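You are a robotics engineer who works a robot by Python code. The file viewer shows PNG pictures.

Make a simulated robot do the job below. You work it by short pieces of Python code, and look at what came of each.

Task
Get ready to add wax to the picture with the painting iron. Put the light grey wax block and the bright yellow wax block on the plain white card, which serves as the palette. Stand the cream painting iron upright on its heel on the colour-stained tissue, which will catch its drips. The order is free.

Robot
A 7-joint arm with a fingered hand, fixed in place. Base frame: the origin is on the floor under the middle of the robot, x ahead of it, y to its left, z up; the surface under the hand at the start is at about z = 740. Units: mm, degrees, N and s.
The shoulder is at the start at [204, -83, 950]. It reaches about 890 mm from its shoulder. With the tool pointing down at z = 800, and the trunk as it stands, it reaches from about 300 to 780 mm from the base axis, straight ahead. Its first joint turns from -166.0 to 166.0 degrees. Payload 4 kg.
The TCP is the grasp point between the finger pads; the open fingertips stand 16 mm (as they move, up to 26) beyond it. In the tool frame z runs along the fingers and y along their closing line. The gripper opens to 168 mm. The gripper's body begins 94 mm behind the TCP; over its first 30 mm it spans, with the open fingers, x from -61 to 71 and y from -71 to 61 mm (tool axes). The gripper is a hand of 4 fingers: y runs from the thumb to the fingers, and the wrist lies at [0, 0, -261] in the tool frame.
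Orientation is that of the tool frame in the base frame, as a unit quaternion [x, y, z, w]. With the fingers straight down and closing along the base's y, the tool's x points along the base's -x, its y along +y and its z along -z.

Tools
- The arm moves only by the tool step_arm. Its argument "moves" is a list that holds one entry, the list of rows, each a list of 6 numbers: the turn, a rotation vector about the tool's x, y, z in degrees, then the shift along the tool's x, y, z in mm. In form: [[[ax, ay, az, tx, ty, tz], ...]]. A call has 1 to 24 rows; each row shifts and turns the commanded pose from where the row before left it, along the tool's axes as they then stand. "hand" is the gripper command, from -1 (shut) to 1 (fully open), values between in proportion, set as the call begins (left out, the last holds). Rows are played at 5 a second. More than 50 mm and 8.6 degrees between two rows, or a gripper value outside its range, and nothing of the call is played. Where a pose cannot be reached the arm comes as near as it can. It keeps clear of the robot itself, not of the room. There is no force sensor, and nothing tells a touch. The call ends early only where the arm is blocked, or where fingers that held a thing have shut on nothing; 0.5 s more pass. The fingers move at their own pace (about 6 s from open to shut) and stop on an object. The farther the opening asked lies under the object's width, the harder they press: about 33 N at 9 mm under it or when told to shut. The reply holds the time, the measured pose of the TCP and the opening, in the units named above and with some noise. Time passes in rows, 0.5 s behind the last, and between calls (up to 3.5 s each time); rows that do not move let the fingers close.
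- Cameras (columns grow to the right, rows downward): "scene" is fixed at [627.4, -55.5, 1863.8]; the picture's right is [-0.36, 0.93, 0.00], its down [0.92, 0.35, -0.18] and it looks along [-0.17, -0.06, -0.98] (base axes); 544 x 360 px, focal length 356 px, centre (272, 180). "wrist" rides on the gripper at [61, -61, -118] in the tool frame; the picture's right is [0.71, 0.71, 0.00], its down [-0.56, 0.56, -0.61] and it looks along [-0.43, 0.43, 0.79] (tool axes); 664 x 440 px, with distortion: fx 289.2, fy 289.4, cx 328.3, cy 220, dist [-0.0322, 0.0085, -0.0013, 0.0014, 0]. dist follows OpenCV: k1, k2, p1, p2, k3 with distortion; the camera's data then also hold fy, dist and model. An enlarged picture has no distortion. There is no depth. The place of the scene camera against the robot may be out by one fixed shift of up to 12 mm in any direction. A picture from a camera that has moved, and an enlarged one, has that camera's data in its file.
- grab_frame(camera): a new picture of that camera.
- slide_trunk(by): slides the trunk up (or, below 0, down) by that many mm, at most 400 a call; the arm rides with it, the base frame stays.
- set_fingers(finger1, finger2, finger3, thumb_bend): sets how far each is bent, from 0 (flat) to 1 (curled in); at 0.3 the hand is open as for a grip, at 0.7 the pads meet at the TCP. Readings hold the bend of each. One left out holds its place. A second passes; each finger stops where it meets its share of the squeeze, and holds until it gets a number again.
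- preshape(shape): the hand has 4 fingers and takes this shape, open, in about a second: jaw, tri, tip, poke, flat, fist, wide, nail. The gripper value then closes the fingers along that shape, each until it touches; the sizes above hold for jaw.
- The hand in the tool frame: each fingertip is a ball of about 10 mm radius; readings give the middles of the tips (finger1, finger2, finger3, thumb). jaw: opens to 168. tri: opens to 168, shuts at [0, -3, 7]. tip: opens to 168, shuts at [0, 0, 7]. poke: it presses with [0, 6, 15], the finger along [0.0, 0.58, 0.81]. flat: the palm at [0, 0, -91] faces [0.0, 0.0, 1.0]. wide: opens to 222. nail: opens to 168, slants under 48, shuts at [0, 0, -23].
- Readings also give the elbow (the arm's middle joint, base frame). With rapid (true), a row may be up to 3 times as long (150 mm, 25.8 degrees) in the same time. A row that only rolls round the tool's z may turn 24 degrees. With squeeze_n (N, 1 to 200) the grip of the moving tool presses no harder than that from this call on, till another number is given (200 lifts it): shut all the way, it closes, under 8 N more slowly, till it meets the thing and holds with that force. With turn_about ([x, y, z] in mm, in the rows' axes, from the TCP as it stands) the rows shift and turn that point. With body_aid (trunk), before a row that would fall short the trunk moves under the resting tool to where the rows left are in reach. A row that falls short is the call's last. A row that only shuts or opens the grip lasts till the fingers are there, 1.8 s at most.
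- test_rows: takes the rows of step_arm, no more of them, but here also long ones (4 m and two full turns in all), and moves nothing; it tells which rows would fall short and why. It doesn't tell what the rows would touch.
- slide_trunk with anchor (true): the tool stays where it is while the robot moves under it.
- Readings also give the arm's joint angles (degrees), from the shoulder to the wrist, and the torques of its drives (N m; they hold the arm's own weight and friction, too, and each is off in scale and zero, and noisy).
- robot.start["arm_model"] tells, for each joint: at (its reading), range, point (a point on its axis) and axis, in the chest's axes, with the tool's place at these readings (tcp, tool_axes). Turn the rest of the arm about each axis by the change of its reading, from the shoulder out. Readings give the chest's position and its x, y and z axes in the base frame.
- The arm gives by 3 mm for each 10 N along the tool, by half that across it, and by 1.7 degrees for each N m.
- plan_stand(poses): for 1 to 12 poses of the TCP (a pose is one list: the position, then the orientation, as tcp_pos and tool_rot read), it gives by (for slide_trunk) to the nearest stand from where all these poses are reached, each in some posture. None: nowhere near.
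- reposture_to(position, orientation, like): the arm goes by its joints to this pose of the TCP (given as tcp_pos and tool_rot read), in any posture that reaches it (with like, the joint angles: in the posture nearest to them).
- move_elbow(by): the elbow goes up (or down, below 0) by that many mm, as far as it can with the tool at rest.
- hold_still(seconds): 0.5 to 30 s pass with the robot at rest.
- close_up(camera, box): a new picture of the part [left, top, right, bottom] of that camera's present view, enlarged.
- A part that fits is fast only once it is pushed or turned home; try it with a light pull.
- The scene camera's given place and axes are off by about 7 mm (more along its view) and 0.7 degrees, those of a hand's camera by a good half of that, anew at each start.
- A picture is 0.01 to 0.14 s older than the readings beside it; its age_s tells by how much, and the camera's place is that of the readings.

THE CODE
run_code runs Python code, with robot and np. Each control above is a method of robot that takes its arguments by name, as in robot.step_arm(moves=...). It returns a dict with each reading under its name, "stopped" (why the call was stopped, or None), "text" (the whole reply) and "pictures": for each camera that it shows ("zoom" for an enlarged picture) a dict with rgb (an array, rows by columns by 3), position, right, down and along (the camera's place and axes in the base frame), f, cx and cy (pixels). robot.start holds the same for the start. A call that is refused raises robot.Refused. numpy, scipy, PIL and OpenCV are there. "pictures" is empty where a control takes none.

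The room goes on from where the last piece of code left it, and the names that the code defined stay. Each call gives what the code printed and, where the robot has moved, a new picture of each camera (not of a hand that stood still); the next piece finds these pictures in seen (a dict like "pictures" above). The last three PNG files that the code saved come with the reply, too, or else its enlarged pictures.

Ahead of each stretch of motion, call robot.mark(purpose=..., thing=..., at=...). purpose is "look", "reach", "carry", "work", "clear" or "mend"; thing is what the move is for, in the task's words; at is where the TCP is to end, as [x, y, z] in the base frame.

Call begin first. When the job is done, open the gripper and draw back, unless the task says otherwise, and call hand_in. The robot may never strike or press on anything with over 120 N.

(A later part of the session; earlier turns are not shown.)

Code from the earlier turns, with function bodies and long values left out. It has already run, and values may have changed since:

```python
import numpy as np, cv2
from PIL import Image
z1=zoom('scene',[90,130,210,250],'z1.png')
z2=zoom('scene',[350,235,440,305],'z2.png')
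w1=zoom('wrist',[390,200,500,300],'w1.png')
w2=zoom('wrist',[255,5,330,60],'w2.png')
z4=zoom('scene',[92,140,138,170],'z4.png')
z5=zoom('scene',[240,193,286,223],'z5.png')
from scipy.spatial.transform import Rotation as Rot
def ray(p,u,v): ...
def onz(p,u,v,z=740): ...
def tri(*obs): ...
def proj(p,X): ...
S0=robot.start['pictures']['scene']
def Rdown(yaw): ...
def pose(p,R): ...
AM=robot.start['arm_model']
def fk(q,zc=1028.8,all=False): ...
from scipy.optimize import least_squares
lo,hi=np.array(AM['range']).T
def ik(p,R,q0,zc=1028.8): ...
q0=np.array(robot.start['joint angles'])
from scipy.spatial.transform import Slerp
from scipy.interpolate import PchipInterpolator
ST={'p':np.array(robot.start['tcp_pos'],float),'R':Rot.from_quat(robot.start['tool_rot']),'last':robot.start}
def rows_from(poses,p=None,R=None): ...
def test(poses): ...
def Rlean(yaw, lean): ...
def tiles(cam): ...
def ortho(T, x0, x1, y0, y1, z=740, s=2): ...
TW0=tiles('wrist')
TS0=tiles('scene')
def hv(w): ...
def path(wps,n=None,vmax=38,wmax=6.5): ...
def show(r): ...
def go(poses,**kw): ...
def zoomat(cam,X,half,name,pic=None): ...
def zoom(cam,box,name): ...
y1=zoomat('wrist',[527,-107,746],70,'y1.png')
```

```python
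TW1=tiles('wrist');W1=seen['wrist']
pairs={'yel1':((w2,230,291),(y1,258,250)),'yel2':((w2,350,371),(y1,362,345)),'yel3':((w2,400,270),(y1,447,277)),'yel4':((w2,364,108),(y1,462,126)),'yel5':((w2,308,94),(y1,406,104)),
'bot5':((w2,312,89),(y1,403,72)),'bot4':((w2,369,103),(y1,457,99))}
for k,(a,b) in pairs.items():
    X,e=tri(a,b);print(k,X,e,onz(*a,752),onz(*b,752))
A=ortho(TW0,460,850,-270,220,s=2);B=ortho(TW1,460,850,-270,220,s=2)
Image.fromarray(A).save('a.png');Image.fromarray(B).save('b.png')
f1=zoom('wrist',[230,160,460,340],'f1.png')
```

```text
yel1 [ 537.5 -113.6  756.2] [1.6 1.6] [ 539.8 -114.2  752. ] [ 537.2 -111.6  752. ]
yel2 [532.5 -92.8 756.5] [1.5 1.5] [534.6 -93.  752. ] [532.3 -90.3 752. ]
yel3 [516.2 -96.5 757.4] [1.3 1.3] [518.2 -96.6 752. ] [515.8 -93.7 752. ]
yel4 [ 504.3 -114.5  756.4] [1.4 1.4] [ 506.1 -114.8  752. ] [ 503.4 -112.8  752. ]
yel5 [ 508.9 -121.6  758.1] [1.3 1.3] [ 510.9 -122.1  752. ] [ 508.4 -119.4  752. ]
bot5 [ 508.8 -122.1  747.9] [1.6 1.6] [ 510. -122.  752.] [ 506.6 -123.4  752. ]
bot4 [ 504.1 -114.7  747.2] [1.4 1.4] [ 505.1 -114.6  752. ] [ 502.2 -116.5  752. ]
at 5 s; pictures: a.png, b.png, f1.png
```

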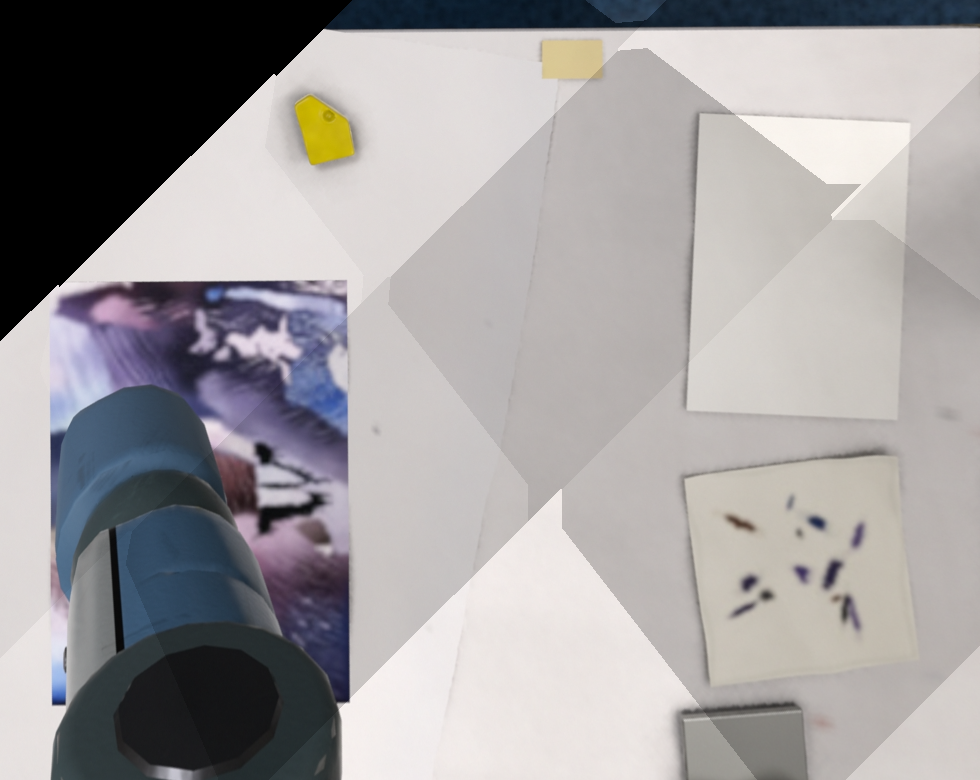

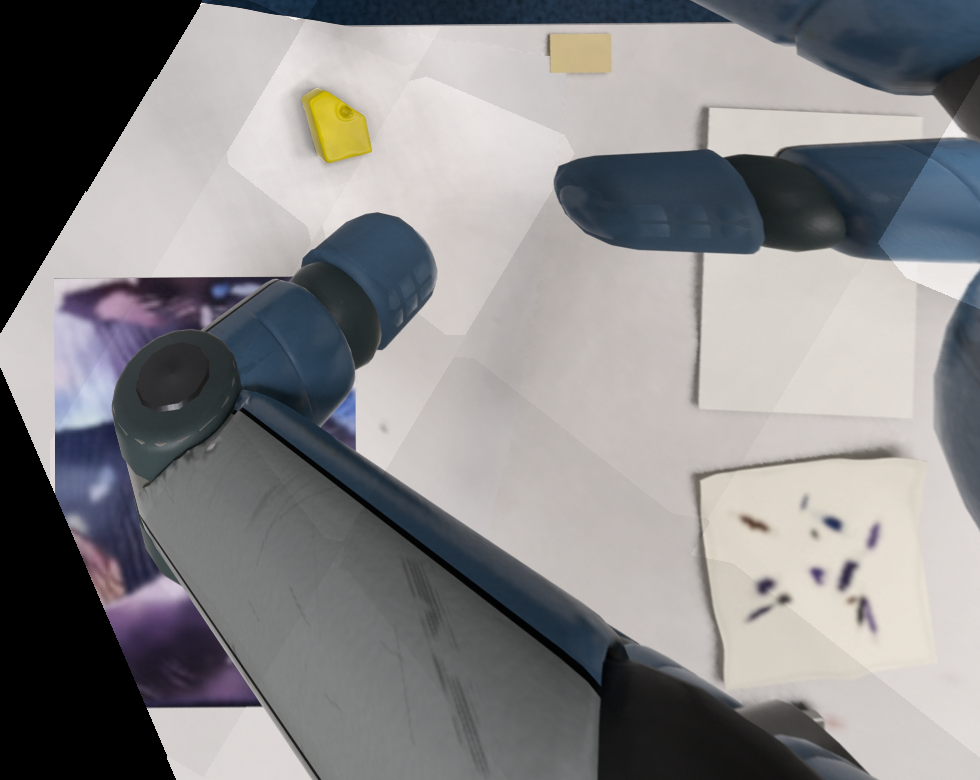

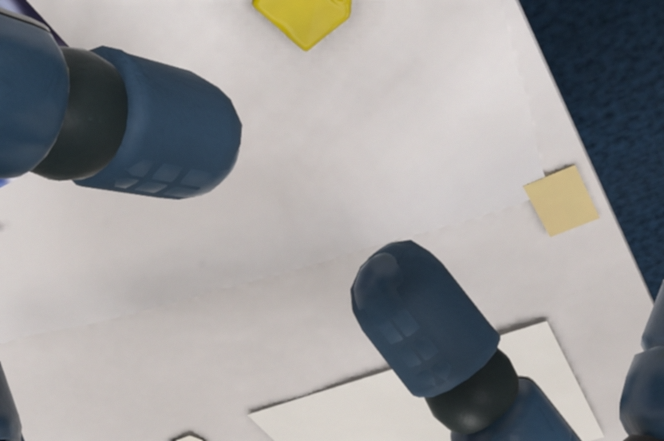

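```python
def cam_of(p): return np.array(p['position'],float),np.array([p['right'],p['down'],p['along']]).T
OBS={}  # name -> list of (kind,origin,Rcam,dir_in_cam)
def add(name,kind,p,u=None,v=None,X=None):
    o,Rc=cam_of(p)
    d=ray(p,u,v)[1] if X is None else (np.array(X)-o)/np.linalg.norm(np.array(X)-o)
    OBS.setdefault(name,[]).append((kind,o,Rc,np.linalg.solve(Rc,d)))
def addo(kind,T,pts,x0,y0,s,z=740):
    for k,(u,v) in pts.items(): add(k,kind,T[0],X=[x0+v/s,y0+u/s,z])
addo('w',TW0,{'T_tape1':(542.5,40),'T_tape2':(603,39),'T_tape3':(603,78),'T_tape4':(542.5,78),'T_spot':(376,430),'C_d':(699,113),'C_c':(910,123),'C_b':(897.5,418.5),'C_a':(687,409.5),'S1':(739,522),'S2':(817,522),'S3':(767,595),'S4':(802,573),'C_p1':(347,280),'C_p2':(349.5,702),'C_p3':(52,705)},460,-270,2)
addo('w',TW1,{'T_tape1':(550,33.5),'T_tape2':(611,33),'T_tape3':(611.5,72),'T_tape4':(550.5,72),'T_spot':(384,428),'C_d':(709,108),'C_c':(922,117),'C_b':(912,417.5),'C_a':(699,408),'S1':(754,523),'S2':(833,523),'S3':(783,599),'S4':(817,576),'C_p0':(55,278)},460,-270,2)
addo('s',TS0,{'C_p0':(458.5,232.5),'C_p1':(608.5,232.5),'C_p2':(609,445),'C_p3':(459,445),'T_spot':(623,308),'C_d':(787,149),'C_c':(892.5,153.5),'C_b':(885.5,303),'C_a':(780,298)},380,-720,1)
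for k,(a,b) in pairs.items(): add(k,'w',*a);add(k,'w',*b)
for k,uv in {'yel1':(220,239),'yel2':(304,250),'yel3':(314,187),'yel4':(265,119),'yel5':(231,124)}.items(): add(k,'s',z5,*uv)
CAL={'w':np.zeros(6),'s':np.zeros(6),'zt':740.}
def fix(p,kind='w'):
    o,Rc=cam_of(p);c=CAL[kind];R2=Rc@Rot.from_rotvec(c[3:],degrees=True).as_matrix();q=dict(p)
    q['position']=o+Rc@c[:3];q['right'],q['down'],q['along']=R2.T;return q
KNOWN={}
def ba(verbose=True,zsig=4):
    names=[k for k in OBS if len(OBS[k])>1 and k not in KNOWN];X0=[]
    for k in names:
        _,o,Rc,d=OBS[k][0];d=Rc@d;X0.append(o+d*(745-o[2])/d[2])
    def f(x):
        cs={'w':x[:6],'s':x[6:12]};Rm={k:Rot.from_rotvec(c[3:],degrees=True).as_matrix() for k,c in cs.items()};zt=x[12];Xs=x[13:].reshape(-1,3)
        r=list(x[:3]/2.5)+list(x[3:6]/.3)+list(x[6:9]/9)+list(x[9:12]/.5)+[(zt-740)/zsig]
        for k,X in list(zip(names,Xs))+list(KNOWN.items()):
            if k.startswith('T_'):r.append((X[2]-zt)/.3)
            if k.startswith('C_'):r.append((X[2]-zt-.7)/.5)
            for kind,o,Rc,d in OBS[k]:
                v=Rm[kind].T@(Rc.T@(X-o)-cs[kind][:3]);L=np.linalg.norm(v)
                r+=list((v-d*L)/(0.3+L*.0007))
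        return np.array(r)
    s=least_squares(f,np.r_[CAL['w'],CAL['s'],CAL['zt'],np.ravel(X0)]);x=s.x
    sd=np.sqrt(np.diag(np.linalg.inv(s.jac.T@s.jac)))
    CAL['w'],CAL['s'],CAL['zt']=x[:6],x[6:12],x[12]
    with np.printoptions(precision=2):print('w',x[:6],sd[:6],'\ns',x[6:12],sd[6:12],'\nzt',x[12],sd[12],'rms',np.sqrt(np.mean(s.fun**2)))
    P=dict(zip(names,x[13:].reshape(-1,3)))
    if verbose:
        for k in P:print(k,P[k])
    return P
PT=ba()
def tipsbase(r): return np.array(r['tcp_pos'])+Rot.from_quat(r['tool_rot']).apply(r['fingertips'])
def overlay_tips(p,r,name):
    im=p['rgb'].copy()
    for q,col in [(p,(255,0,0)),(fix(p),(0,255,0))]:
        for X in tipsbase(r):
            d=X-q['position'];L=np.linalg.norm(d);d/=L;a=np.cross(d,[0,0,1]);a/=np.linalg.norm(a);b=np.cross(d,a)
            t=np.linspace(0,2*np.pi,40)[:,None];uv=proj(q,X+9.6*(a*np.cos(t)+b*np.sin(t)))
            cv2.polylines(im,[uv.round().astype(np.int32)],True,col,1)
    Image.fromarray(im).save(name)
R1=ST['last'];overlay_tips(f1,R1,'f1o.png')
```

```text
w [-0.17 -2.82 -2.43  0.17  0.24  0.43] [2.12 2.06 2.04 0.12 0.19 0.19] 
s [ 6.61 -3.35 17.81  0.39  0.61 -0.08] [6.23 6.46 3.58 0.34 0.32 0.26] 
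zt 742.9434960997968 2.1467139991998683 rms 0.29320281970477213
T_tape1 [474.2  -0.5 743. ]
T_tape2 [474.   29.6 743. ]
T_tape3 [493.3  29.6 743. ]
T_tape4 [493.2  -0.5 743. ]
T_spot [667.  -84.  742.9]
C_d [511.   76.9 743.6]
C_c [515.9 181.5 743.7]
C_b [662.4 174.1 743.6]
C_a [657.4  69.9 743.6]
S1 [712.6  95.2 744. ]
S2 [712.9 133.8 743.9]
S3 [748.8 108.6 744.1]
S4 [738.6 126.3 743.5]
C_p1 [592.9 -98.2 743.6]
C_p2 [800.7 -97.7 743.6]
C_p3 [ 801.  -244.3  743.6]
C_p0 [ 592.8 -244.6  743.6]
yel1 [ 533.6 -115.6  753.8]
yel2 [528.6 -94.5 754. ]
yel3 [512.3 -97.9 754.2]
yel4 [ 500.2 -116.1  752.6]
yel5 [ 504.9 -123.4  754.7]
bot5 [ 504.7 -123.8  743.9]
bot4 [ 500.  -116.2  743.2]
at 5 s; pictures: f1o.png
```

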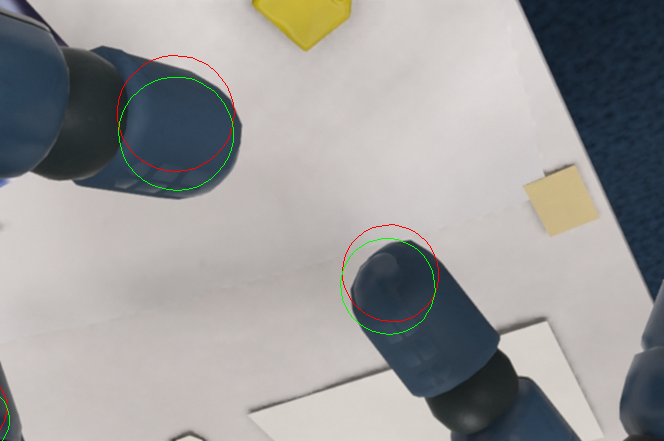

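```python
tb=tipsbase(R1)
KNOWN['th1']=tb[3];add('th1','w',f1,181,135)
KNOWN['f21']=tb[1];add('f21','w',f1,398,288)
PT=ba(False)
def virt(T,X,half_mm=25,N=400,kind='w'):
    p0=fix(T[0],kind);o=p0['position'];d=np.array(X,float)-o;L=np.linalg.norm(d);d/=L
    rt=np.cross(p0['down'],d);rt/=np.linalg.norm(rt);dn=np.cross(d,rt);f=N/2*L/half_mm
    u,v=np.meshgrid(np.arange(N),np.arange(N));P=(o+L*(d+((u-N/2)/f)[...,None]*rt+((v-N/2)/f)[...,None]*dn)).reshape(-1,3)
    img=np.zeros((N,N,3),np.uint8);best=np.zeros((N,N))
    for p in T:
        uv=proj(fix(p,kind),P).reshape(N,N,2).astype(np.float32);h,w=p['rgb'].shape[:2]
        m=np.minimum(np.minimum(uv[...,0],w-1-uv[...,0]),np.minimum(uv[...,1],h-1-uv[...,1]))
        im=cv2.remap(p['rgb'],uv[...,0],uv[...,1],cv2.INTER_LINEAR);k=m>best;img[k]=im[k];best[k]=m[k]
    return dict(rgb=img,position=o,right=rt,down=dn,along=d,f=f,cx=N/2,cy=N/2)
ims=[]
for T,r,idx in [(TW0,robot.start,[0,1,2,3]),(TW1,R1,[1,3])]:
    for i in idx:
        v=virt(T,tipsbase(r)[i]);im=v['rgb'].copy();cv2.circle(im,(200,200),int(9.6*8),(0,255,0),1);ims.append(im)
Image.fromarray(np.vstack([np.hstack(ims[:3]),np.hstack(ims[3:])])).save('tips.png')
```

```text
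w [-1.5  -3.17 -0.01  0.11  0.19  0.55] [0.53 0.37 1.21 0.09 0.18 0.16] 
s [ 5.82 -2.14 20.2   0.34  0.64  0.05] [6.12 6.39 3.12 0.34 0.32 0.24] 
zt 741.3700503835039 0.9896959352955322 rms 0.31610104904719055
at 5 s; pictures: tips.png
```

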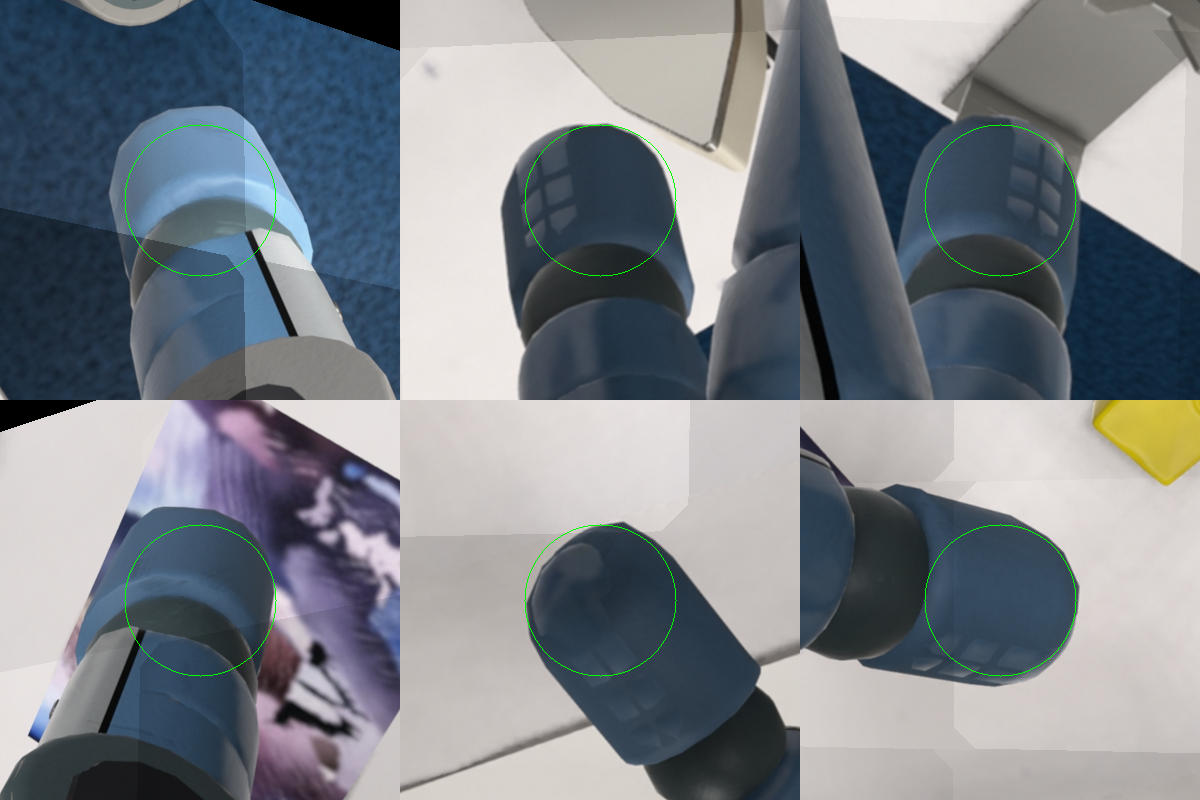

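```python
for k in ['yel1','yel2','yel3','yel4','yel5','bot5','C_a','C_b','C_c','C_d']:print(k,PT[k])
m=(PT['yel1']+PT['yel2'])/2;ax=(PT['yel5']-PT['yel1'])+(PT['yel3']-PT['yel2']);ax[2]=0;ax/=np.linalg.norm(ax)
G=m+ax*11;print('grip',G,np.degrees(np.arctan2(-ax[1],-ax[0])))
for uv in [(232,110),(317,146),(250,250),(168,211)]:print('grey',onz(fix(z4,'s'),*uv,752))
NAIL=np.array([0,0,-23.2])
Ry=Rlean(14,8)
off=np.array(R1['tcp_pos'])-ST['p'];print('tracking',off)
G[2]=741.4+9.6+1.5
tgt=G-Ry.apply(NAIL)-off
robot.mark(purpose='reach',thing='bright yellow wax block',at=[float(x) for x in tgt])
r=go(path([(tgt+[0,0,25],Ry),(tgt,Ry)],n=9))
y2=zoomat('wrist',G,130,'y2.png');overlay_tips(y2,r,'y2.png')
```

```text
yel1 [ 535.4 -115.3  752.3]
yel2 [530.5 -94.2 752.4]
yel3 [514.2 -97.6 752.6]
yel4 [ 502.1 -115.7  751.1]
yel5 [ 506.7 -123.1  753.2]
bot5 [ 506.5 -123.5  742.4]
C_a [659.5  69.8 742. ]
C_b [664.8 173.9 742.1]
C_c [518.4 181.6 742.2]
C_d [513.2  77.  742. ]
grip [ 522.2 -107.4  752.3] 13.983956078125665
grey [ 510.9 -620.9  752. ]
grey [ 511.9 -595.6  752. ]
grey [ 544. -600.  752.]
grey [ 542.  -624.8  752. ]
tracking [-0.6 -0.9 -1.8]
cmd [ 526.  -105.8  731.3] rot err [-0.1  0.2 -0.2]
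stopped None
t 7.0
tcp_pos [526.7, -106.3, 730.9]
tool_rot [-0.123, 0.99, 0.009, 0.067]
width 36.6
bend [0.04, 0.68, 0.04, 0.45]
fingertips [[124.1, -0.9, -13.2], [-0.2, 27.9, -23.0], [-124.3, -0.4, -12.8], [0.1, -27.6, -23.4]]
joint angles [43.4, -42.5, 30.4, 126.1, -2.2, 15.9, -104.2]
joint torques [0.19, 0.15, -13.21, -2.61, 0.06, -0.2, -0.12]
chest position [-0.1, -0.2, 1028.8]
tips base [[ 406.  -137.7  727.2]
 [ 517.1  -80.   753.8]
 [ 644.5  -77.   760.4]
 [ 530.3 -133.9  754. ]]
at 7 s; pictures: scene, wrist, y2.png
```

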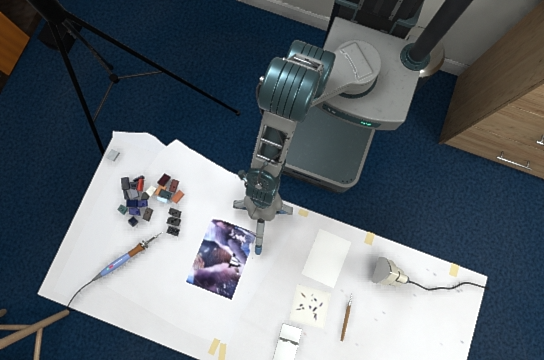

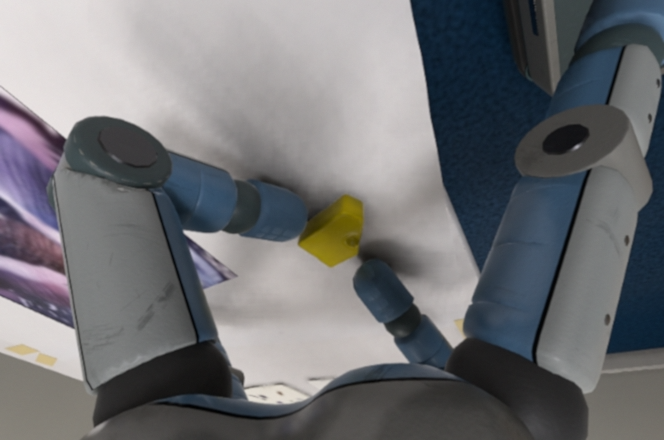

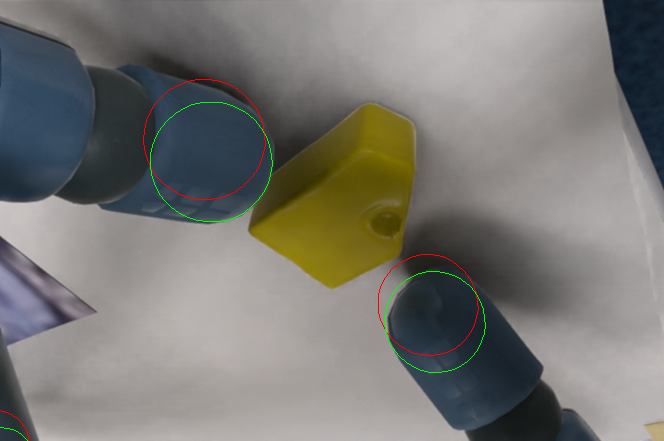

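```python
for k,uv in {'yel1':(248,230),'yel2':(332,289),'yel3':(401,254),'yel4':(414,166),'yel5':(361,148),'bot5':(369,102),'bot4':(413,120),'C_p1':(97,312)}.items(): add(k,'w',y2,*uv)
PT=ba(False)
for k in ['yel1','yel2','yel3','yel4','yel5','bot5','bot4','C_p1']:print(k,PT[k])
```

```text
w [-1.   -3.29 -1.94  0.12 -0.02  0.51] [0.49 0.36 1.08 0.08 0.16 0.16] 
s [ 6.27 -3.36 18.63  0.33  0.55  0.11] [6.12 6.37 3.1  0.34 0.31 0.24] 
zt 742.6280986155358 0.8095305845164232 rms 0.507610316822691
yel1 [ 535.2 -116.9  753.3]
yel2 [530.4 -95.7 753.3]
yel3 [514.  -98.9 752.9]
yel4 [ 501.9 -117.4  752.8]
yel5 [ 506.8 -124.8  753.7]
bot5 [ 506.5 -124.9  742.3]
bot4 [ 502.  -117.3  741.4]
C_p1 [ 594.2 -100.1  742.8]
at 7 s; pictures: none, as the robot has not moved
```

```python
tgt=ST['p']+[-1.4,-1.6,-2.3]
robot.mark(purpose='reach',thing='bright yellow wax block',at=[float(x) for x in tgt])
r=go([(tgt,Ry)]*6,hand=-1,squeeze_n=6)
RG_y=r;PG_y=tgt.copy()
y3=zoomat('wrist',G,130,'y3.png')
```

```text
cmd [ 524.6 -107.4  729. ] rot err [-0.1  0.1  0.1]
stopped None
t 8.6
tcp_pos [524.2, -108.7, 728.3]
tool_rot [-0.121, 0.99, 0.009, 0.068]
width 19.4
bend [0.15, 0.73, 0.14, 0.51]
fingertips [[111.7, 0.5, -2.8], [0.1, 19.2, -22.8], [-114.2, 0.5, -4.6], [-0.2, -18.0, -24.5]]
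joint angles [43.7, -42.5, 30.8, 126.4, -2.2, 15.2, -104.5]
joint torques [0.41, 0.02, -12.67, -2.25, -0.11, -0.01, -0.05]
chest position [-0.3, -0.2, 1028.8]
tips base [[ 416.3 -134.9  715.8]
 [ 516.5  -90.9  750.9]
 [ 633.3  -81.1  748.5]
 [ 525.5 -127.   752.6]]
at 9 s; pictures: scene, wrist, y3.png
```

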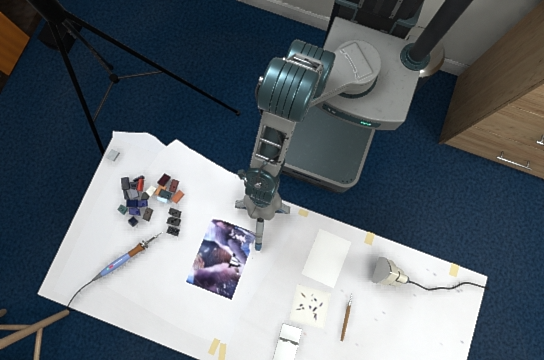

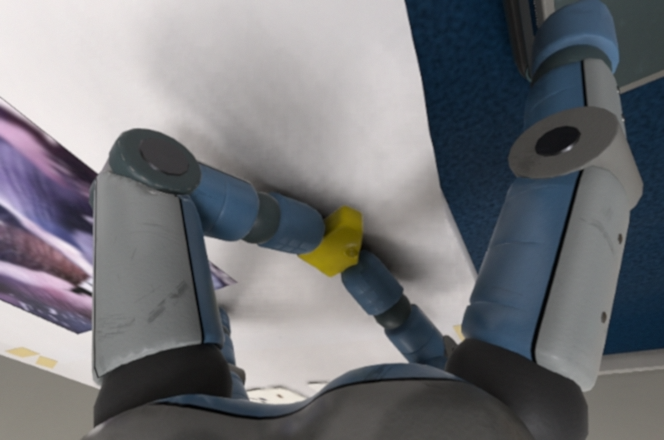

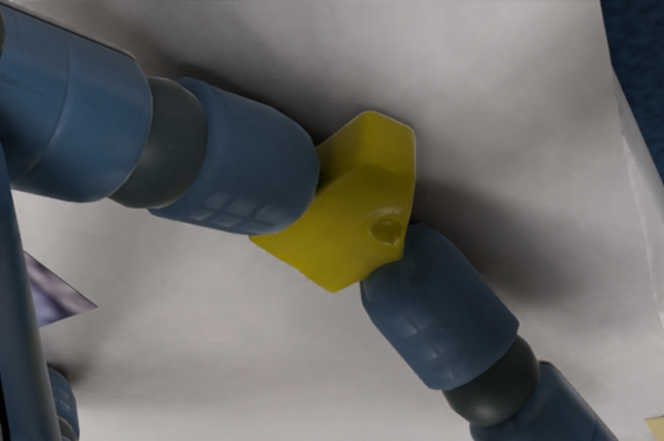

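```python
for k,(a,b) in {'irontip':((z2,250,192),(w1,377,365)),'ironA':((z2,153,239),(w1,191,155)),'ironB':((z2,192,115),(w1,334,60)),'bodytip':((z2,288,200),(w1,405,386))}.items():
    print(k,*tri((fix(a[0],'s'),)+a[1:],(fix(b[0]),)+b[1:]))
p=ST['p'];Rp=Rlean(-2,8)
PLy=np.array([550,156,PG_y[2]+0.8])
robot.mark(purpose='carry',thing='bright yellow wax block',at=[float(x) for x in PLy])
ps=[(p+[0,0,z],Ry) for z in (4,12,22)]
sv=dict(ST);ST['p']=ps[-1][0]
ps+=path([(p+[2,20,50],Ry),(PLy+[-8,-110,62],Rlean(4,8)),(PLy+[0,-10,45],Rp),(PLy+[0,0,28],Rp)],n=13)
ST.update(sv)
r=go(ps)
y4=zoom('wrist',[200,150,460,320],'y4.png')
```

```text
irontip [569.  267.2 896.7] [0.1 0.1]
ironA [606.4 270.4 754.2] [0.1 0.1]
ironB [532.8 269.7 755. ] [1. 1.]
bodytip [567.2 286.  895.9] [1.3 1.3]
cmd [550.  156.  757.8] rot err [-0.  -0.1 -0. ]
stopped None
t 12.2
tcp_pos [550.1, 155.2, 758.4]
tool_rot [0.017, 0.997, -0.001, 0.071]
width 19.4
bend [0.27, 0.73, 0.18, 0.51]
fingertips [[98.2, -0.2, 5.3], [0.1, 19.2, -22.8], [-108.0, -0.3, 0.1], [-0.2, -18.0, -24.5]]
joint angles [13.6, -48.8, 31.0, 116.1, 5.6, 26.3, -55.6]
joint torques [-0.21, -0.14, -15.0, -3.37, 0.23, -0.17, 0.01]
chest position [-0.1, 0.0, 1029.1]
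tips base [[453.7 158.3 739.2]
 [547.4 174.5 781. ]
 [657.  151.3 773.6]
 [546.2 137.3 782.7]]
at 12 s; pictures: scene, wrist, y4.png
```

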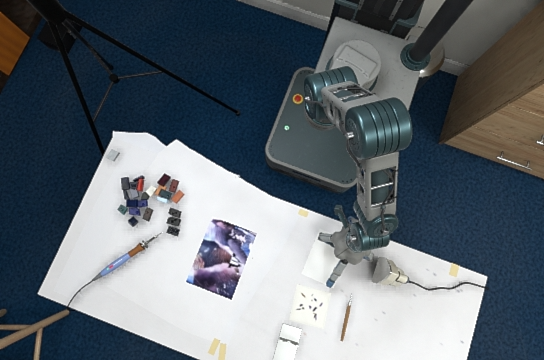

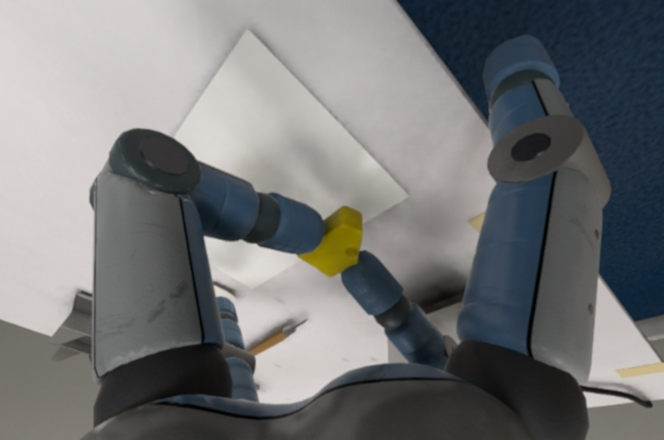

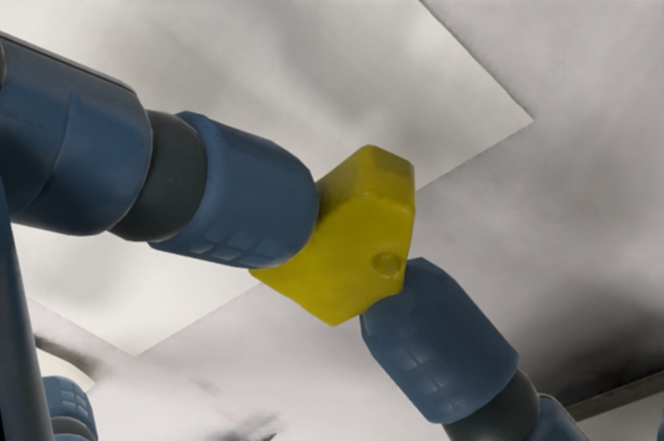

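```python
r=robot.set_fingers(finger1=0,finger3=0);show(r)
y5=zoom('wrist',[200,150,460,320],'y5.png')
```

```text
stopped None
t 13.1
tcp_pos [549.8, 154.9, 758.6]
tool_rot [0.017, 0.997, -0.001, 0.071]
width 96.8
bend [0.19, 0.73, 0.16, 0.51]
fingertips [[108.5, 0.2, -1.0], [0.8, 19.2, -23.6], [-111.2, 0.2, -1.4], [0.1, -18.0, -23.3]]
joint angles [13.7, -48.8, 30.9, 116.2, 5.6, 26.3, -55.7]
joint torques [-0.2, 0.06, -14.34, -3.31, 0.29, -0.1, -0.07]
chest position [-0.2, -0.1, 1029.1]
tips base [[442.3 158.8 744.2]
 [546.3 174.2 781.9]
 [659.6 151.3 775.7]
 [545.8 137.  781.6]]
at 13 s; pictures: scene, wrist, y5.png
```

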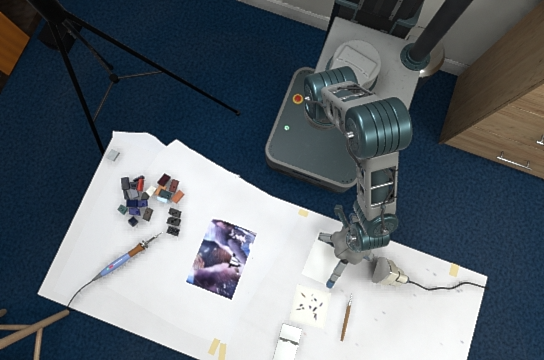

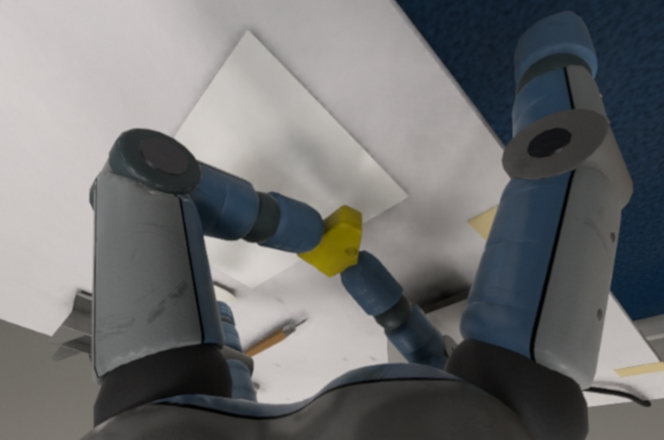

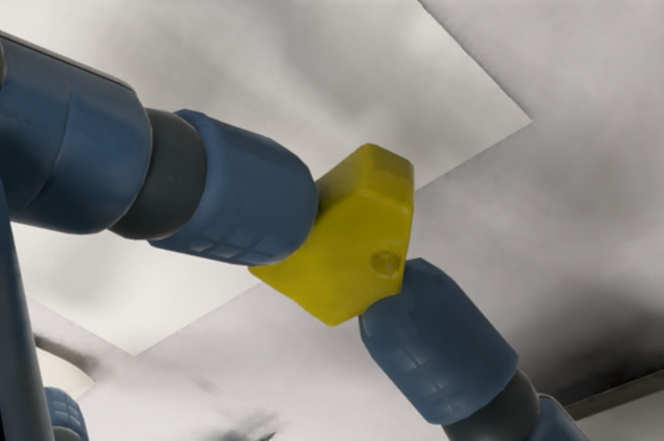

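```python
r=robot.grab_frame(camera='wrist');print(r['text'])
Wc=r['pictures']['wrist'];Image.fromarray(Wc['rgb']).save('wc.png')
add('C_c','w',y4,534,122);add('C_b','w',y4,135,355);add('C_d','w',seen['wrist'],248,29.5)
PT=ba(False)
for k in ['C_a','C_b','C_c','C_d']:print(k,PT[k])
for uv in [(396,0),(490,128)]:print('edge',onz(fix(seen['wrist']),*uv,742))
```

```text
taken
w [-0.95 -3.82 -2.56 -0.1  -0.06  0.65] [0.34 0.32 1.06 0.05 0.07 0.08] 
s [ 3.78 -3.22 13.3   0.33  0.73  0.25] [6.1  6.38 2.82 0.33 0.31 0.14] 
zt 742.5129135606459 0.7726331784836598 rms 0.5653568738460578
C_a [660.9  69.3 743.3]
C_b [666.8 174.4 743.4]
C_c [519.6 182.6 743.4]
C_d [514.   77.6 742.9]
edge [471.  111.3 742. ]
edge [471.8 176.6 742. ]
at 13 s; pictures: wc.png
```

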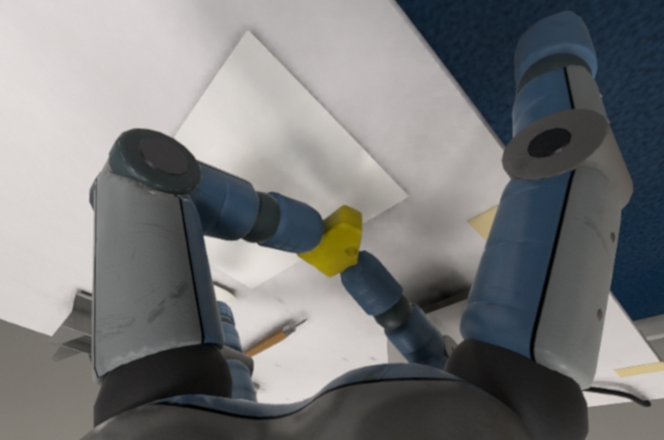

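```python
Rp=Rlean(-2,10)
pin=np.array([546.5,157,767.]);tgt=pin-Rp.apply(NAIL)
robot.mark(purpose='carry',thing='bright yellow wax block',at=[float(tgt[0]),float(tgt[1]),730.])
r=go(path([(tgt,Rp)],n=4),squeeze_n=15)
y5=zoom('wrist',[200,150,460,320],'y5.png')
```

```text
cmd [550.5 156.9 744.2] rot err [-0.  -0.1  0.4]
stopped None
t 14.2
tcp_pos [550.8, 156.4, 744.6]
tool_rot [0.021, 0.996, -0.001, 0.088]
width 110.9
bend [0.04, 0.73, 0.11, 0.51]
fingertips [[124.3, 0.3, -12.5], [0.8, 19.2, -23.6], [-116.5, -0.1, -5.7], [0.1, -18.0, -23.3]]
joint angles [13.6, -49.7, 32.7, 117.6, 6.6, 21.5, -54.4]
joint torques [0.15, -0.21, -14.07, -3.17, 0.41, -0.17, -0.01]
chest position [-0.3, -0.1, 1029.1]
tips base [[426.4 161.9 735.1]
 [546.7 175.8 767.7]
 [664.4 151.5 770.6]
 [545.9 138.6 767.5]]
at 14 s; pictures: scene, wrist, y5.png
```

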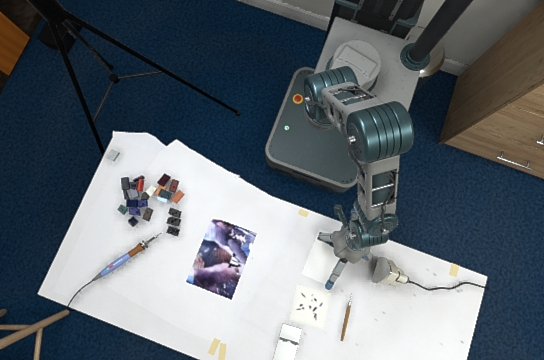

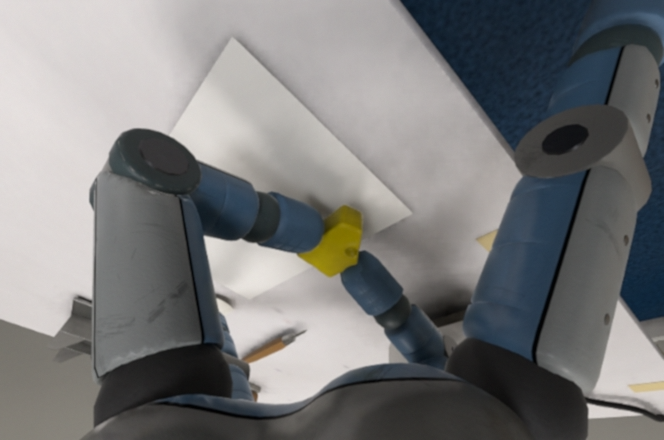

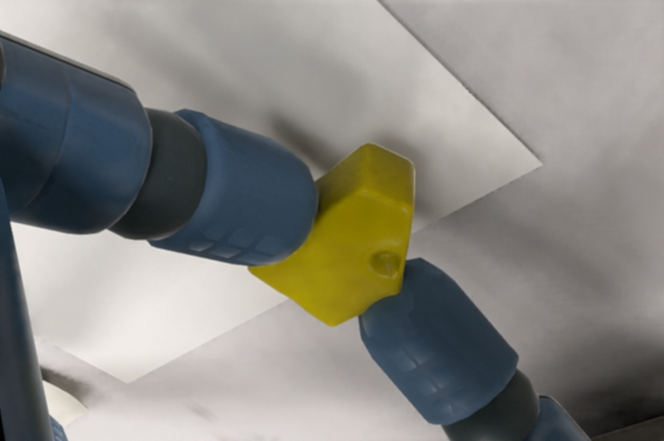

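```python
tgt=ST['p']+[0,0,-14.6]
r=go(path([(tgt,Rp)],n=5))
robot.mark(purpose='clear',thing='bright yellow wax block',at=[float(x) for x in tgt+[0,0,80]])
r=go([(tgt,Rp)],hand=hv(36),squeeze_n=30)
y6=zoom('wrist',[200,150,460,320],'y6.png')
```

```text
cmd [550.5 156.9 729.6] rot err [-0.  -0.1  0.4]
stopped None
t 15.4
tcp_pos [550.8, 156.5, 729.6]
tool_rot [0.021, 0.996, -0.001, 0.088]
width 111.0
bend [0.04, 0.73, 0.11, 0.51]
fingertips [[124.3, 0.3, -12.5], [0.8, 19.2, -23.6], [-116.5, -0.1, -5.7], [0.1, -18.0, -23.3]]
joint angles [13.4, -49.5, 35.3, 117.3, 6.5, 19.3, -54.2]
joint torques [-0.31, 0.16, -15.0, -3.12, 0.29, -0.18, -0.03]
chest position [-0.2, -0.1, 1029.1]
tips base [[426.4 162.  720.1]
 [546.7 175.9 752.7]
 [664.4 151.6 755.6]
 [545.9 138.7 752.5]]
cmd [550.5 156.9 729.6] rot err [-0.  -0.1  0.4]
stopped None
t 16.5
tcp_pos [550.7, 156.4, 729.9]
tool_rot [0.021, 0.996, -0.001, 0.088]
width 36.1
bend [0.04, 0.68, 0.06, 0.45]
fingertips [[124.3, 0.3, -12.5], [0.0, 27.5, -22.9], [-121.9, -0.3, -11.7], [0.6, -28.4, -23.3]]
joint angles [13.5, -49.5, 35.2, 117.3, 6.5, 19.3, -54.2]
joint torques [0.09, -0.05, -14.63, -3.03, 0.37, -0.14, -0.01]
chest position [-0.3, -0.1, 1029.1]
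tips base [[426.3 161.9 720.4]
 [547.8 184.  752.5]
 [668.5 151.1 762.8]
 [544.8 128.2 752.7]]
at 17 s; pictures: scene, wrist, y6.png
```

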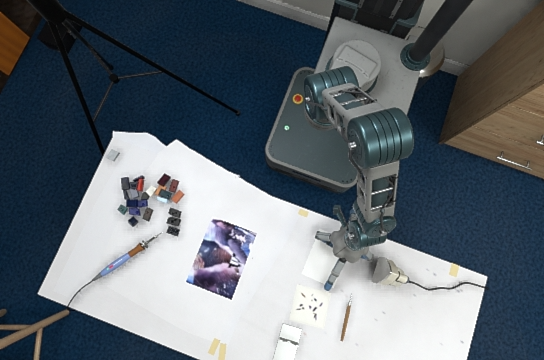

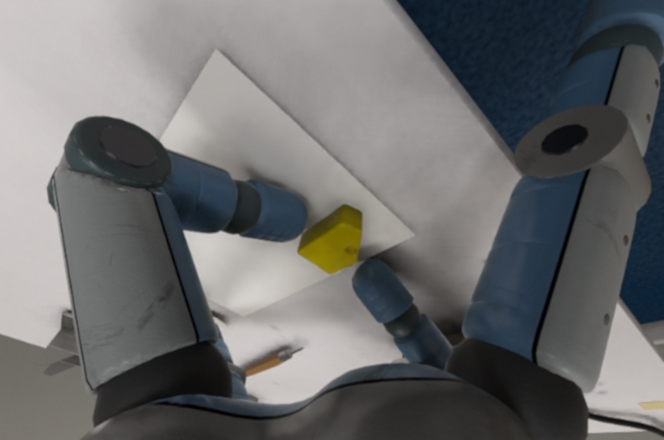

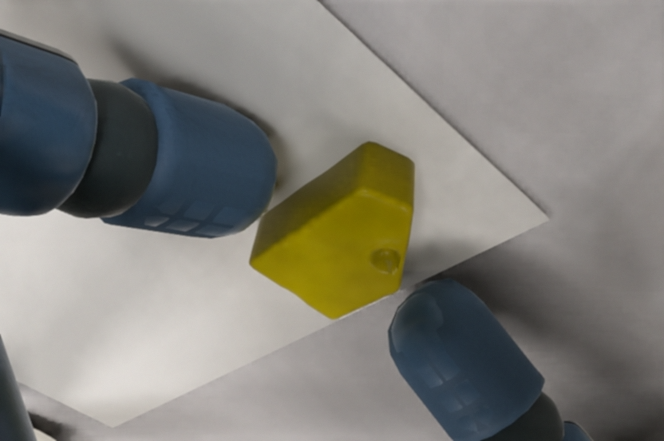

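```python
TS1=tiles('scene')
gc=np.array([onz(fix(z4,'s'),*uv,753) for uv in [(232,110),(317,146),(250,250),(168,211)]]);print(gc,gc.mean(0))
O=ortho([fix(t,'s') for t in TS1],360,720,-720,-360,z=742,s=2)
for x in range(400,720,50):cv2.line(O,(0,(x-360)*2),(720,(x-360)*2),(255,0,0),1);cv2.putText(O,str(x),(2,(x-360)*2-3),0,.45,(255,0,0))
for y in range(-700,-360,50):cv2.line(O,((y+720)*2,0),((y+720)*2,720),(255,0,0),1);cv2.putText(O,str(y),((y+720)*2+2,12),0,.45,(255,0,0))
Image.fromarray(O).save('og.png')
Gg=gc.mean(0);Gg[2]=752
for zt_ in [11,-23]:
  for yaw in [-7,-17]:
    for l in [12,15,18,21,24,27]:
        R=Rlean(yaw,l);p=Gg-R.apply([0,0,zt_]);q,e=ik(p,R,q0)
        t=test([([520,-200,850],R),(p+[0,0,50],R),(p,R)])
        print(zt_,yaw,l,q,round(e,1),t[:30],'f1',p+R.apply([124,0,-13]))
```

```text
[[ 509.1 -624.2  753. ]
 [ 510.1 -598.8  753. ]
 [ 542.4 -603.3  753. ]
 [ 540.3 -628.3  753. ]] [ 525.5 -613.7  753. ]
11 -7 12 [  57.     1.6   80.6   20.7  -23.9   67.5 -118.4] 14.8 would fall short: row 2, 3 (ro f1 [ 400.1 -598.3  749.7]
11 -7 15 [  58.2    1.7   80.4   21.8  -28.1   64.7 -116. ] 9.7 would fall short: row 2, 3 (ro f1 [ 400.4 -598.3  743.1]
11 -7 18 [  59.4    1.8   80.4   22.7  -31.7   61.8 -114.1] 4.9 would fall short: row 2, 3 (ro f1 [ 401.1 -598.4  736.5]
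11 -7 21 [  60.8    1.5   80.1   24.3  -34.4   58.6 -113.1] 0.2 would fall short: row 2 (row 2 f1 [ 402.  -598.5  730. ]
11 -7 24 [  64.4   -2.4   73.6   38.   -31.    49.7 -117.8] 0.0 every row is in reach
fingerti f1 [ 403.4 -598.7  723.5]
11 -7 27 [  66.4   -3.9   71.    44.4  -31.3   43.9 -119.5] 0.0 every row is in reach
fingerti f1 [ 405.  -598.9  717.1]
11 -17 12 [  56.4    1.3   81.2   19.4  -20.5   67.9 -110.8] 8.2 would fall short: row 2, 3 (ro f1 [ 404.7 -576.7  749.7]
11 -17 15 [  57.5    1.4   81.    20.5  -24.2   65.2 -108.7] 1.3 would fall short: row 2 (row 2 f1 [ 405.  -576.8  743.1]
11 -17 18 [  61.4   -3.2   72.6   37.3  -20.5   54.5 -112.8] 0.0 every row is in reach
fingerti f1 [ 405.6 -577.   736.5]
11 -17 21 [  63.7   -5.2   68.7   46.   -20.5   47.4 -114.1] 0.0 every row is in reach
fingerti f1 [ 406.6 -577.3  730. ]
11 -17 24 [  65.5   -6.5   66.    52.4  -21.2   41.3 -115. ] 0.0 every row is in reach
fingerti f1 [ 407.8 -577.7  723.5]
11 -17 27 [  67.1   -7.5   64.1   57.5  -22.2   35.6 -115.9] 0.0 every row is in reach
fingerti f1 [ 409.4 -578.2  717.1]
-23 -7 12 [  56.3    1.5   84.9   18.9  -21.    64.7 -120.7] 18.3 would fall short: row 2, 3 (ro f1 [ 407.2 -599.1  716.4]
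-23 -7 15 [  57.4    1.7   84.8   19.8  -24.8   62.  -118.5] 13.9 would fall short: row 2, 3 (ro f1 [ 409.2 -599.4  710.2]
-23 -7 18 [  58.4    1.8   84.9   20.5  -28.2   59.2 -116.7] 9.7 would fall short: row 2, 3 (ro f1 [ 411.5 -599.7  704.2]
-23 -7 21 [  59.4    1.8   85.    21.1  -31.3   56.4 -115.2] 5.7 would fall short: row 2, 3 (ro f1 [ 414.1 -600.   698.2]
-23 -7 24 [  60.5    1.8   85.3   21.6  -34.1   53.6 -114.1] 1.9 would fall short: row 3 (row 3 f1 [ 417.1 -600.3  692.4]
-23 -7 27 [  63.1   -0.8   81.2   30.9  -33.    46.8 -116.8] 0.0 every row is in reach
fingerti f1 [ 420.3 -600.7  686.8]
-23 -17 12 [  55.8    1.3   85.5   17.8  -17.6   64.9 -113.2] 12.7 would fall short: row 2, 3 (ro f1 [ 411.5 -578.8  716.4]
-23 -17 15 [  56.7    1.4   85.4   18.5  -21.    62.2 -111.2] 6.7 would fall short: row 2, 3 (ro f1 [ 413.4 -579.4  710.2]
-23 -17 18 [  57.6    1.4   85.3   19.4  -23.9   59.4 -109.7] 0.8 every row is in reach
fingerti f1 [ 415.7 -580.1  704.2]
-23 -17 21 [  61.3   -2.9   77.6   35.4  -21.2   49.1 -113.1] 0.0 every row is in reach
fingerti f1 [ 418.2 -580.9  698.2]
-23 -17 24 [  63.3   -4.7   74.2   43.   -21.4   42.3 -114.3] 0.0 every row is in reach
fingerti f1 [ 421.  -581.7  692.4]
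-23 -17 27 [  64.9   -5.9   72.    48.6  -22.2   36.5 -115.1] 0.0 every row is in reach
fingerti f1 [ 424.2 -582.7  686.8]
at 17 s; pictures: scene, wrist, og.png
```

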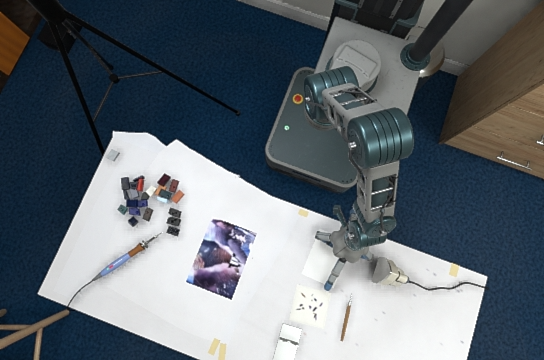

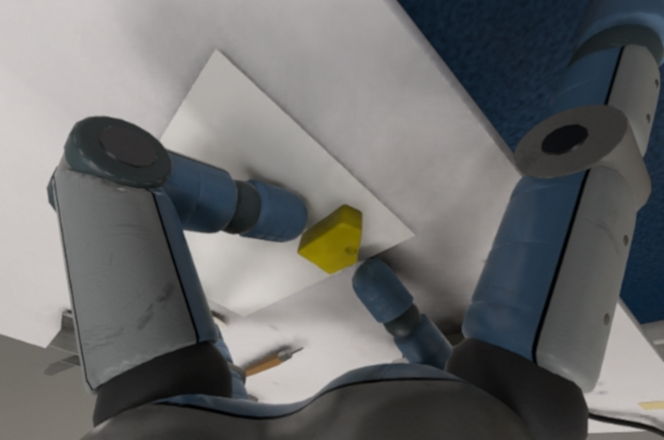

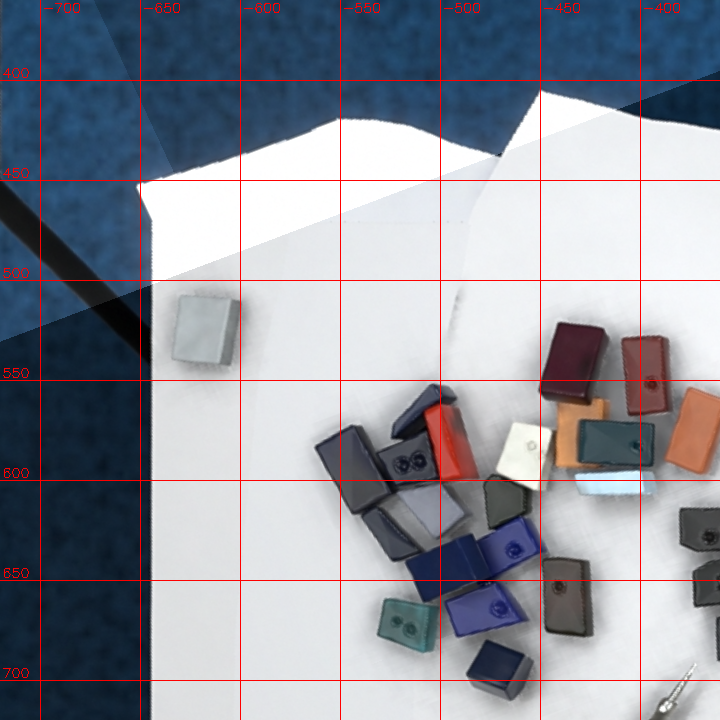

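```python
p=ST['p'].copy()
robot.mark(purpose='clear',thing='bright yellow wax block',at=[545,90,825])
r=go(path([(p+[0,0,35],Rp),([548,140,805],Rp),([545,90,825],Rlean(-3,11))],n=7))
Wl=r['pictures']['wrist'];Image.fromarray(Wl['rgb']).save('wl.png')
TW2=tiles('wrist')
Rg=Rlean(-8,24.5)
tg=Gg-Rg.apply([0,0,12])
robot.mark(purpose='reach',thing='light grey wax block',at=[float(x) for x in tg])
robot.preshape(shape='tip')
ps=path([([525,-200,845],Rlean(-5,17)),([515,-500,830],Rlean(-8,24)),(tg+[-4,6,45],Rg)],n=21)
print(test(ps))
r=go(ps,hand=hv(38))
g1=zoomat('wrist',Gg,100,'g1.png')
```

```text
cmd [545.  90. 825.] rot err [-0.2 -0.   0.1]
stopped None
t 18.4
tcp_pos [544.6, 87.7, 825.5]
tool_rot [0.027, 0.995, -0.001, 0.096]
width 35.8
bend [0.04, 0.68, 0.05, 0.45]
fingertips [[124.3, 0.3, -12.5], [0.0, 27.5, -22.9], [-123.9, 0.1, -12.0], [0.6, -28.4, -23.3]]
joint angles [20.4, -49.9, 14.9, 124.5, 6.8, 31.1, -61.3]
joint torques [0.11, 0.33, -11.4, -3.79, 0.37, -0.24, -0.01]
chest position [-0.2, -0.1, 1029.1]
tips base [[420.4  94.7 814. ]
 [541.7 115.3 848.1]
 [663.7  81.3 861. ]
 [538.   59.5 848.2]]
Traceback (most recent call last):
  File "code22", line 5, in <module>
    Wl=r['pictures']['wrist'];Image.fromarray(Wl['rgb']).save('wl.png')
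       ~~~~~~~~~~~~~^^^^^^^^^
KeyError: 'wrist'
at 18 s; pictures: scene, wrist
```

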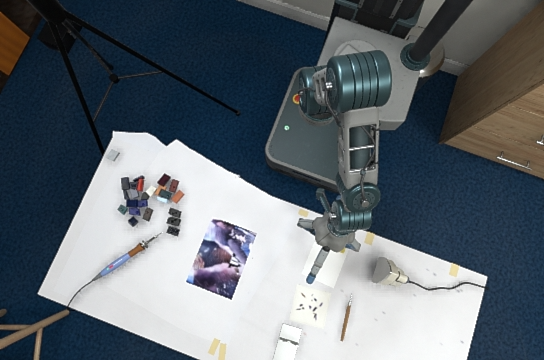

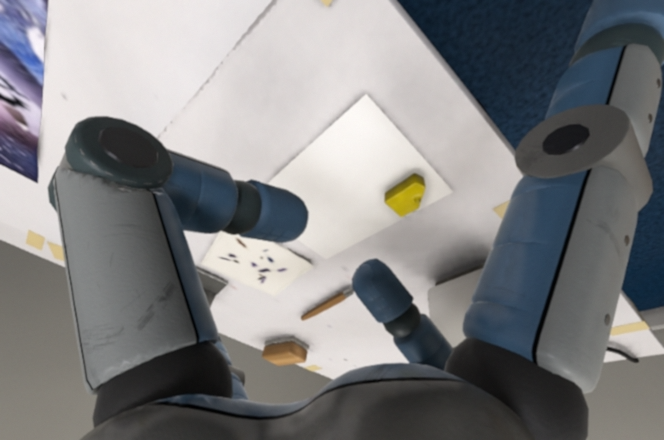

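```python
TW2=tiles('wrist')
Rg=Rlean(-8,24.5)
tg=Gg-Rg.apply([0,0,12])
robot.mark(purpose='reach',thing='light grey wax block',at=[float(x) for x in tg])
ps=path([([525,-200,845],Rlean(-5,17)),([515,-500,835],Rlean(-8,24)),(tg+[-4,6,45],Rg)],n=21)
t=test(ps);print(t)
if t.startswith('every'):
    robot.preshape(shape='tip')
    r=go(ps,hand=hv(38))
    g1=zoomat('wrist',Gg,100,'g1.png')
```

```text
every row is in reach
fingertips at the last pose, as now bent (base frame): [[398.0, -592.0, 767.0], [509.0, -579.0, 828.0], [621.0, -624.0, 869.0], [501.0, -635.0, 828.0]]
cmd [ 516.6 -607.   807.9] rot err [ 0.   0.1 -0. ]
stopped None
t 24.1
tcp_pos [514.6, -607.2, 806.4]
tool_rot [0.068, 0.975, -0.015, 0.211]
width 39.1
bend [0.05, 0.61, 0.05, 0.61]
fingertips [[123.7, -0.6, -12.6], [0.0, 27.9, 7.0], [-123.9, 0.1, -12.0], [0.7, -28.0, 6.1]]
joint angles [66.0, -4.2, 64.0, 47.5, -30.7, 49.2, -116.9]
joint torques [0.3, -0.24, -21.72, -5.05, -0.33, -0.5, -0.13]
chest position [-0.4, -0.2, 1029.1]
tips base [[ 397.8 -591.4  766.7]
 [ 521.3 -580.   800. ]
 [ 621.4 -622.1  868.6]
 [ 512.6 -635.2  800.6]]
at 24 s; pictures: scene, wrist, g1.png
```

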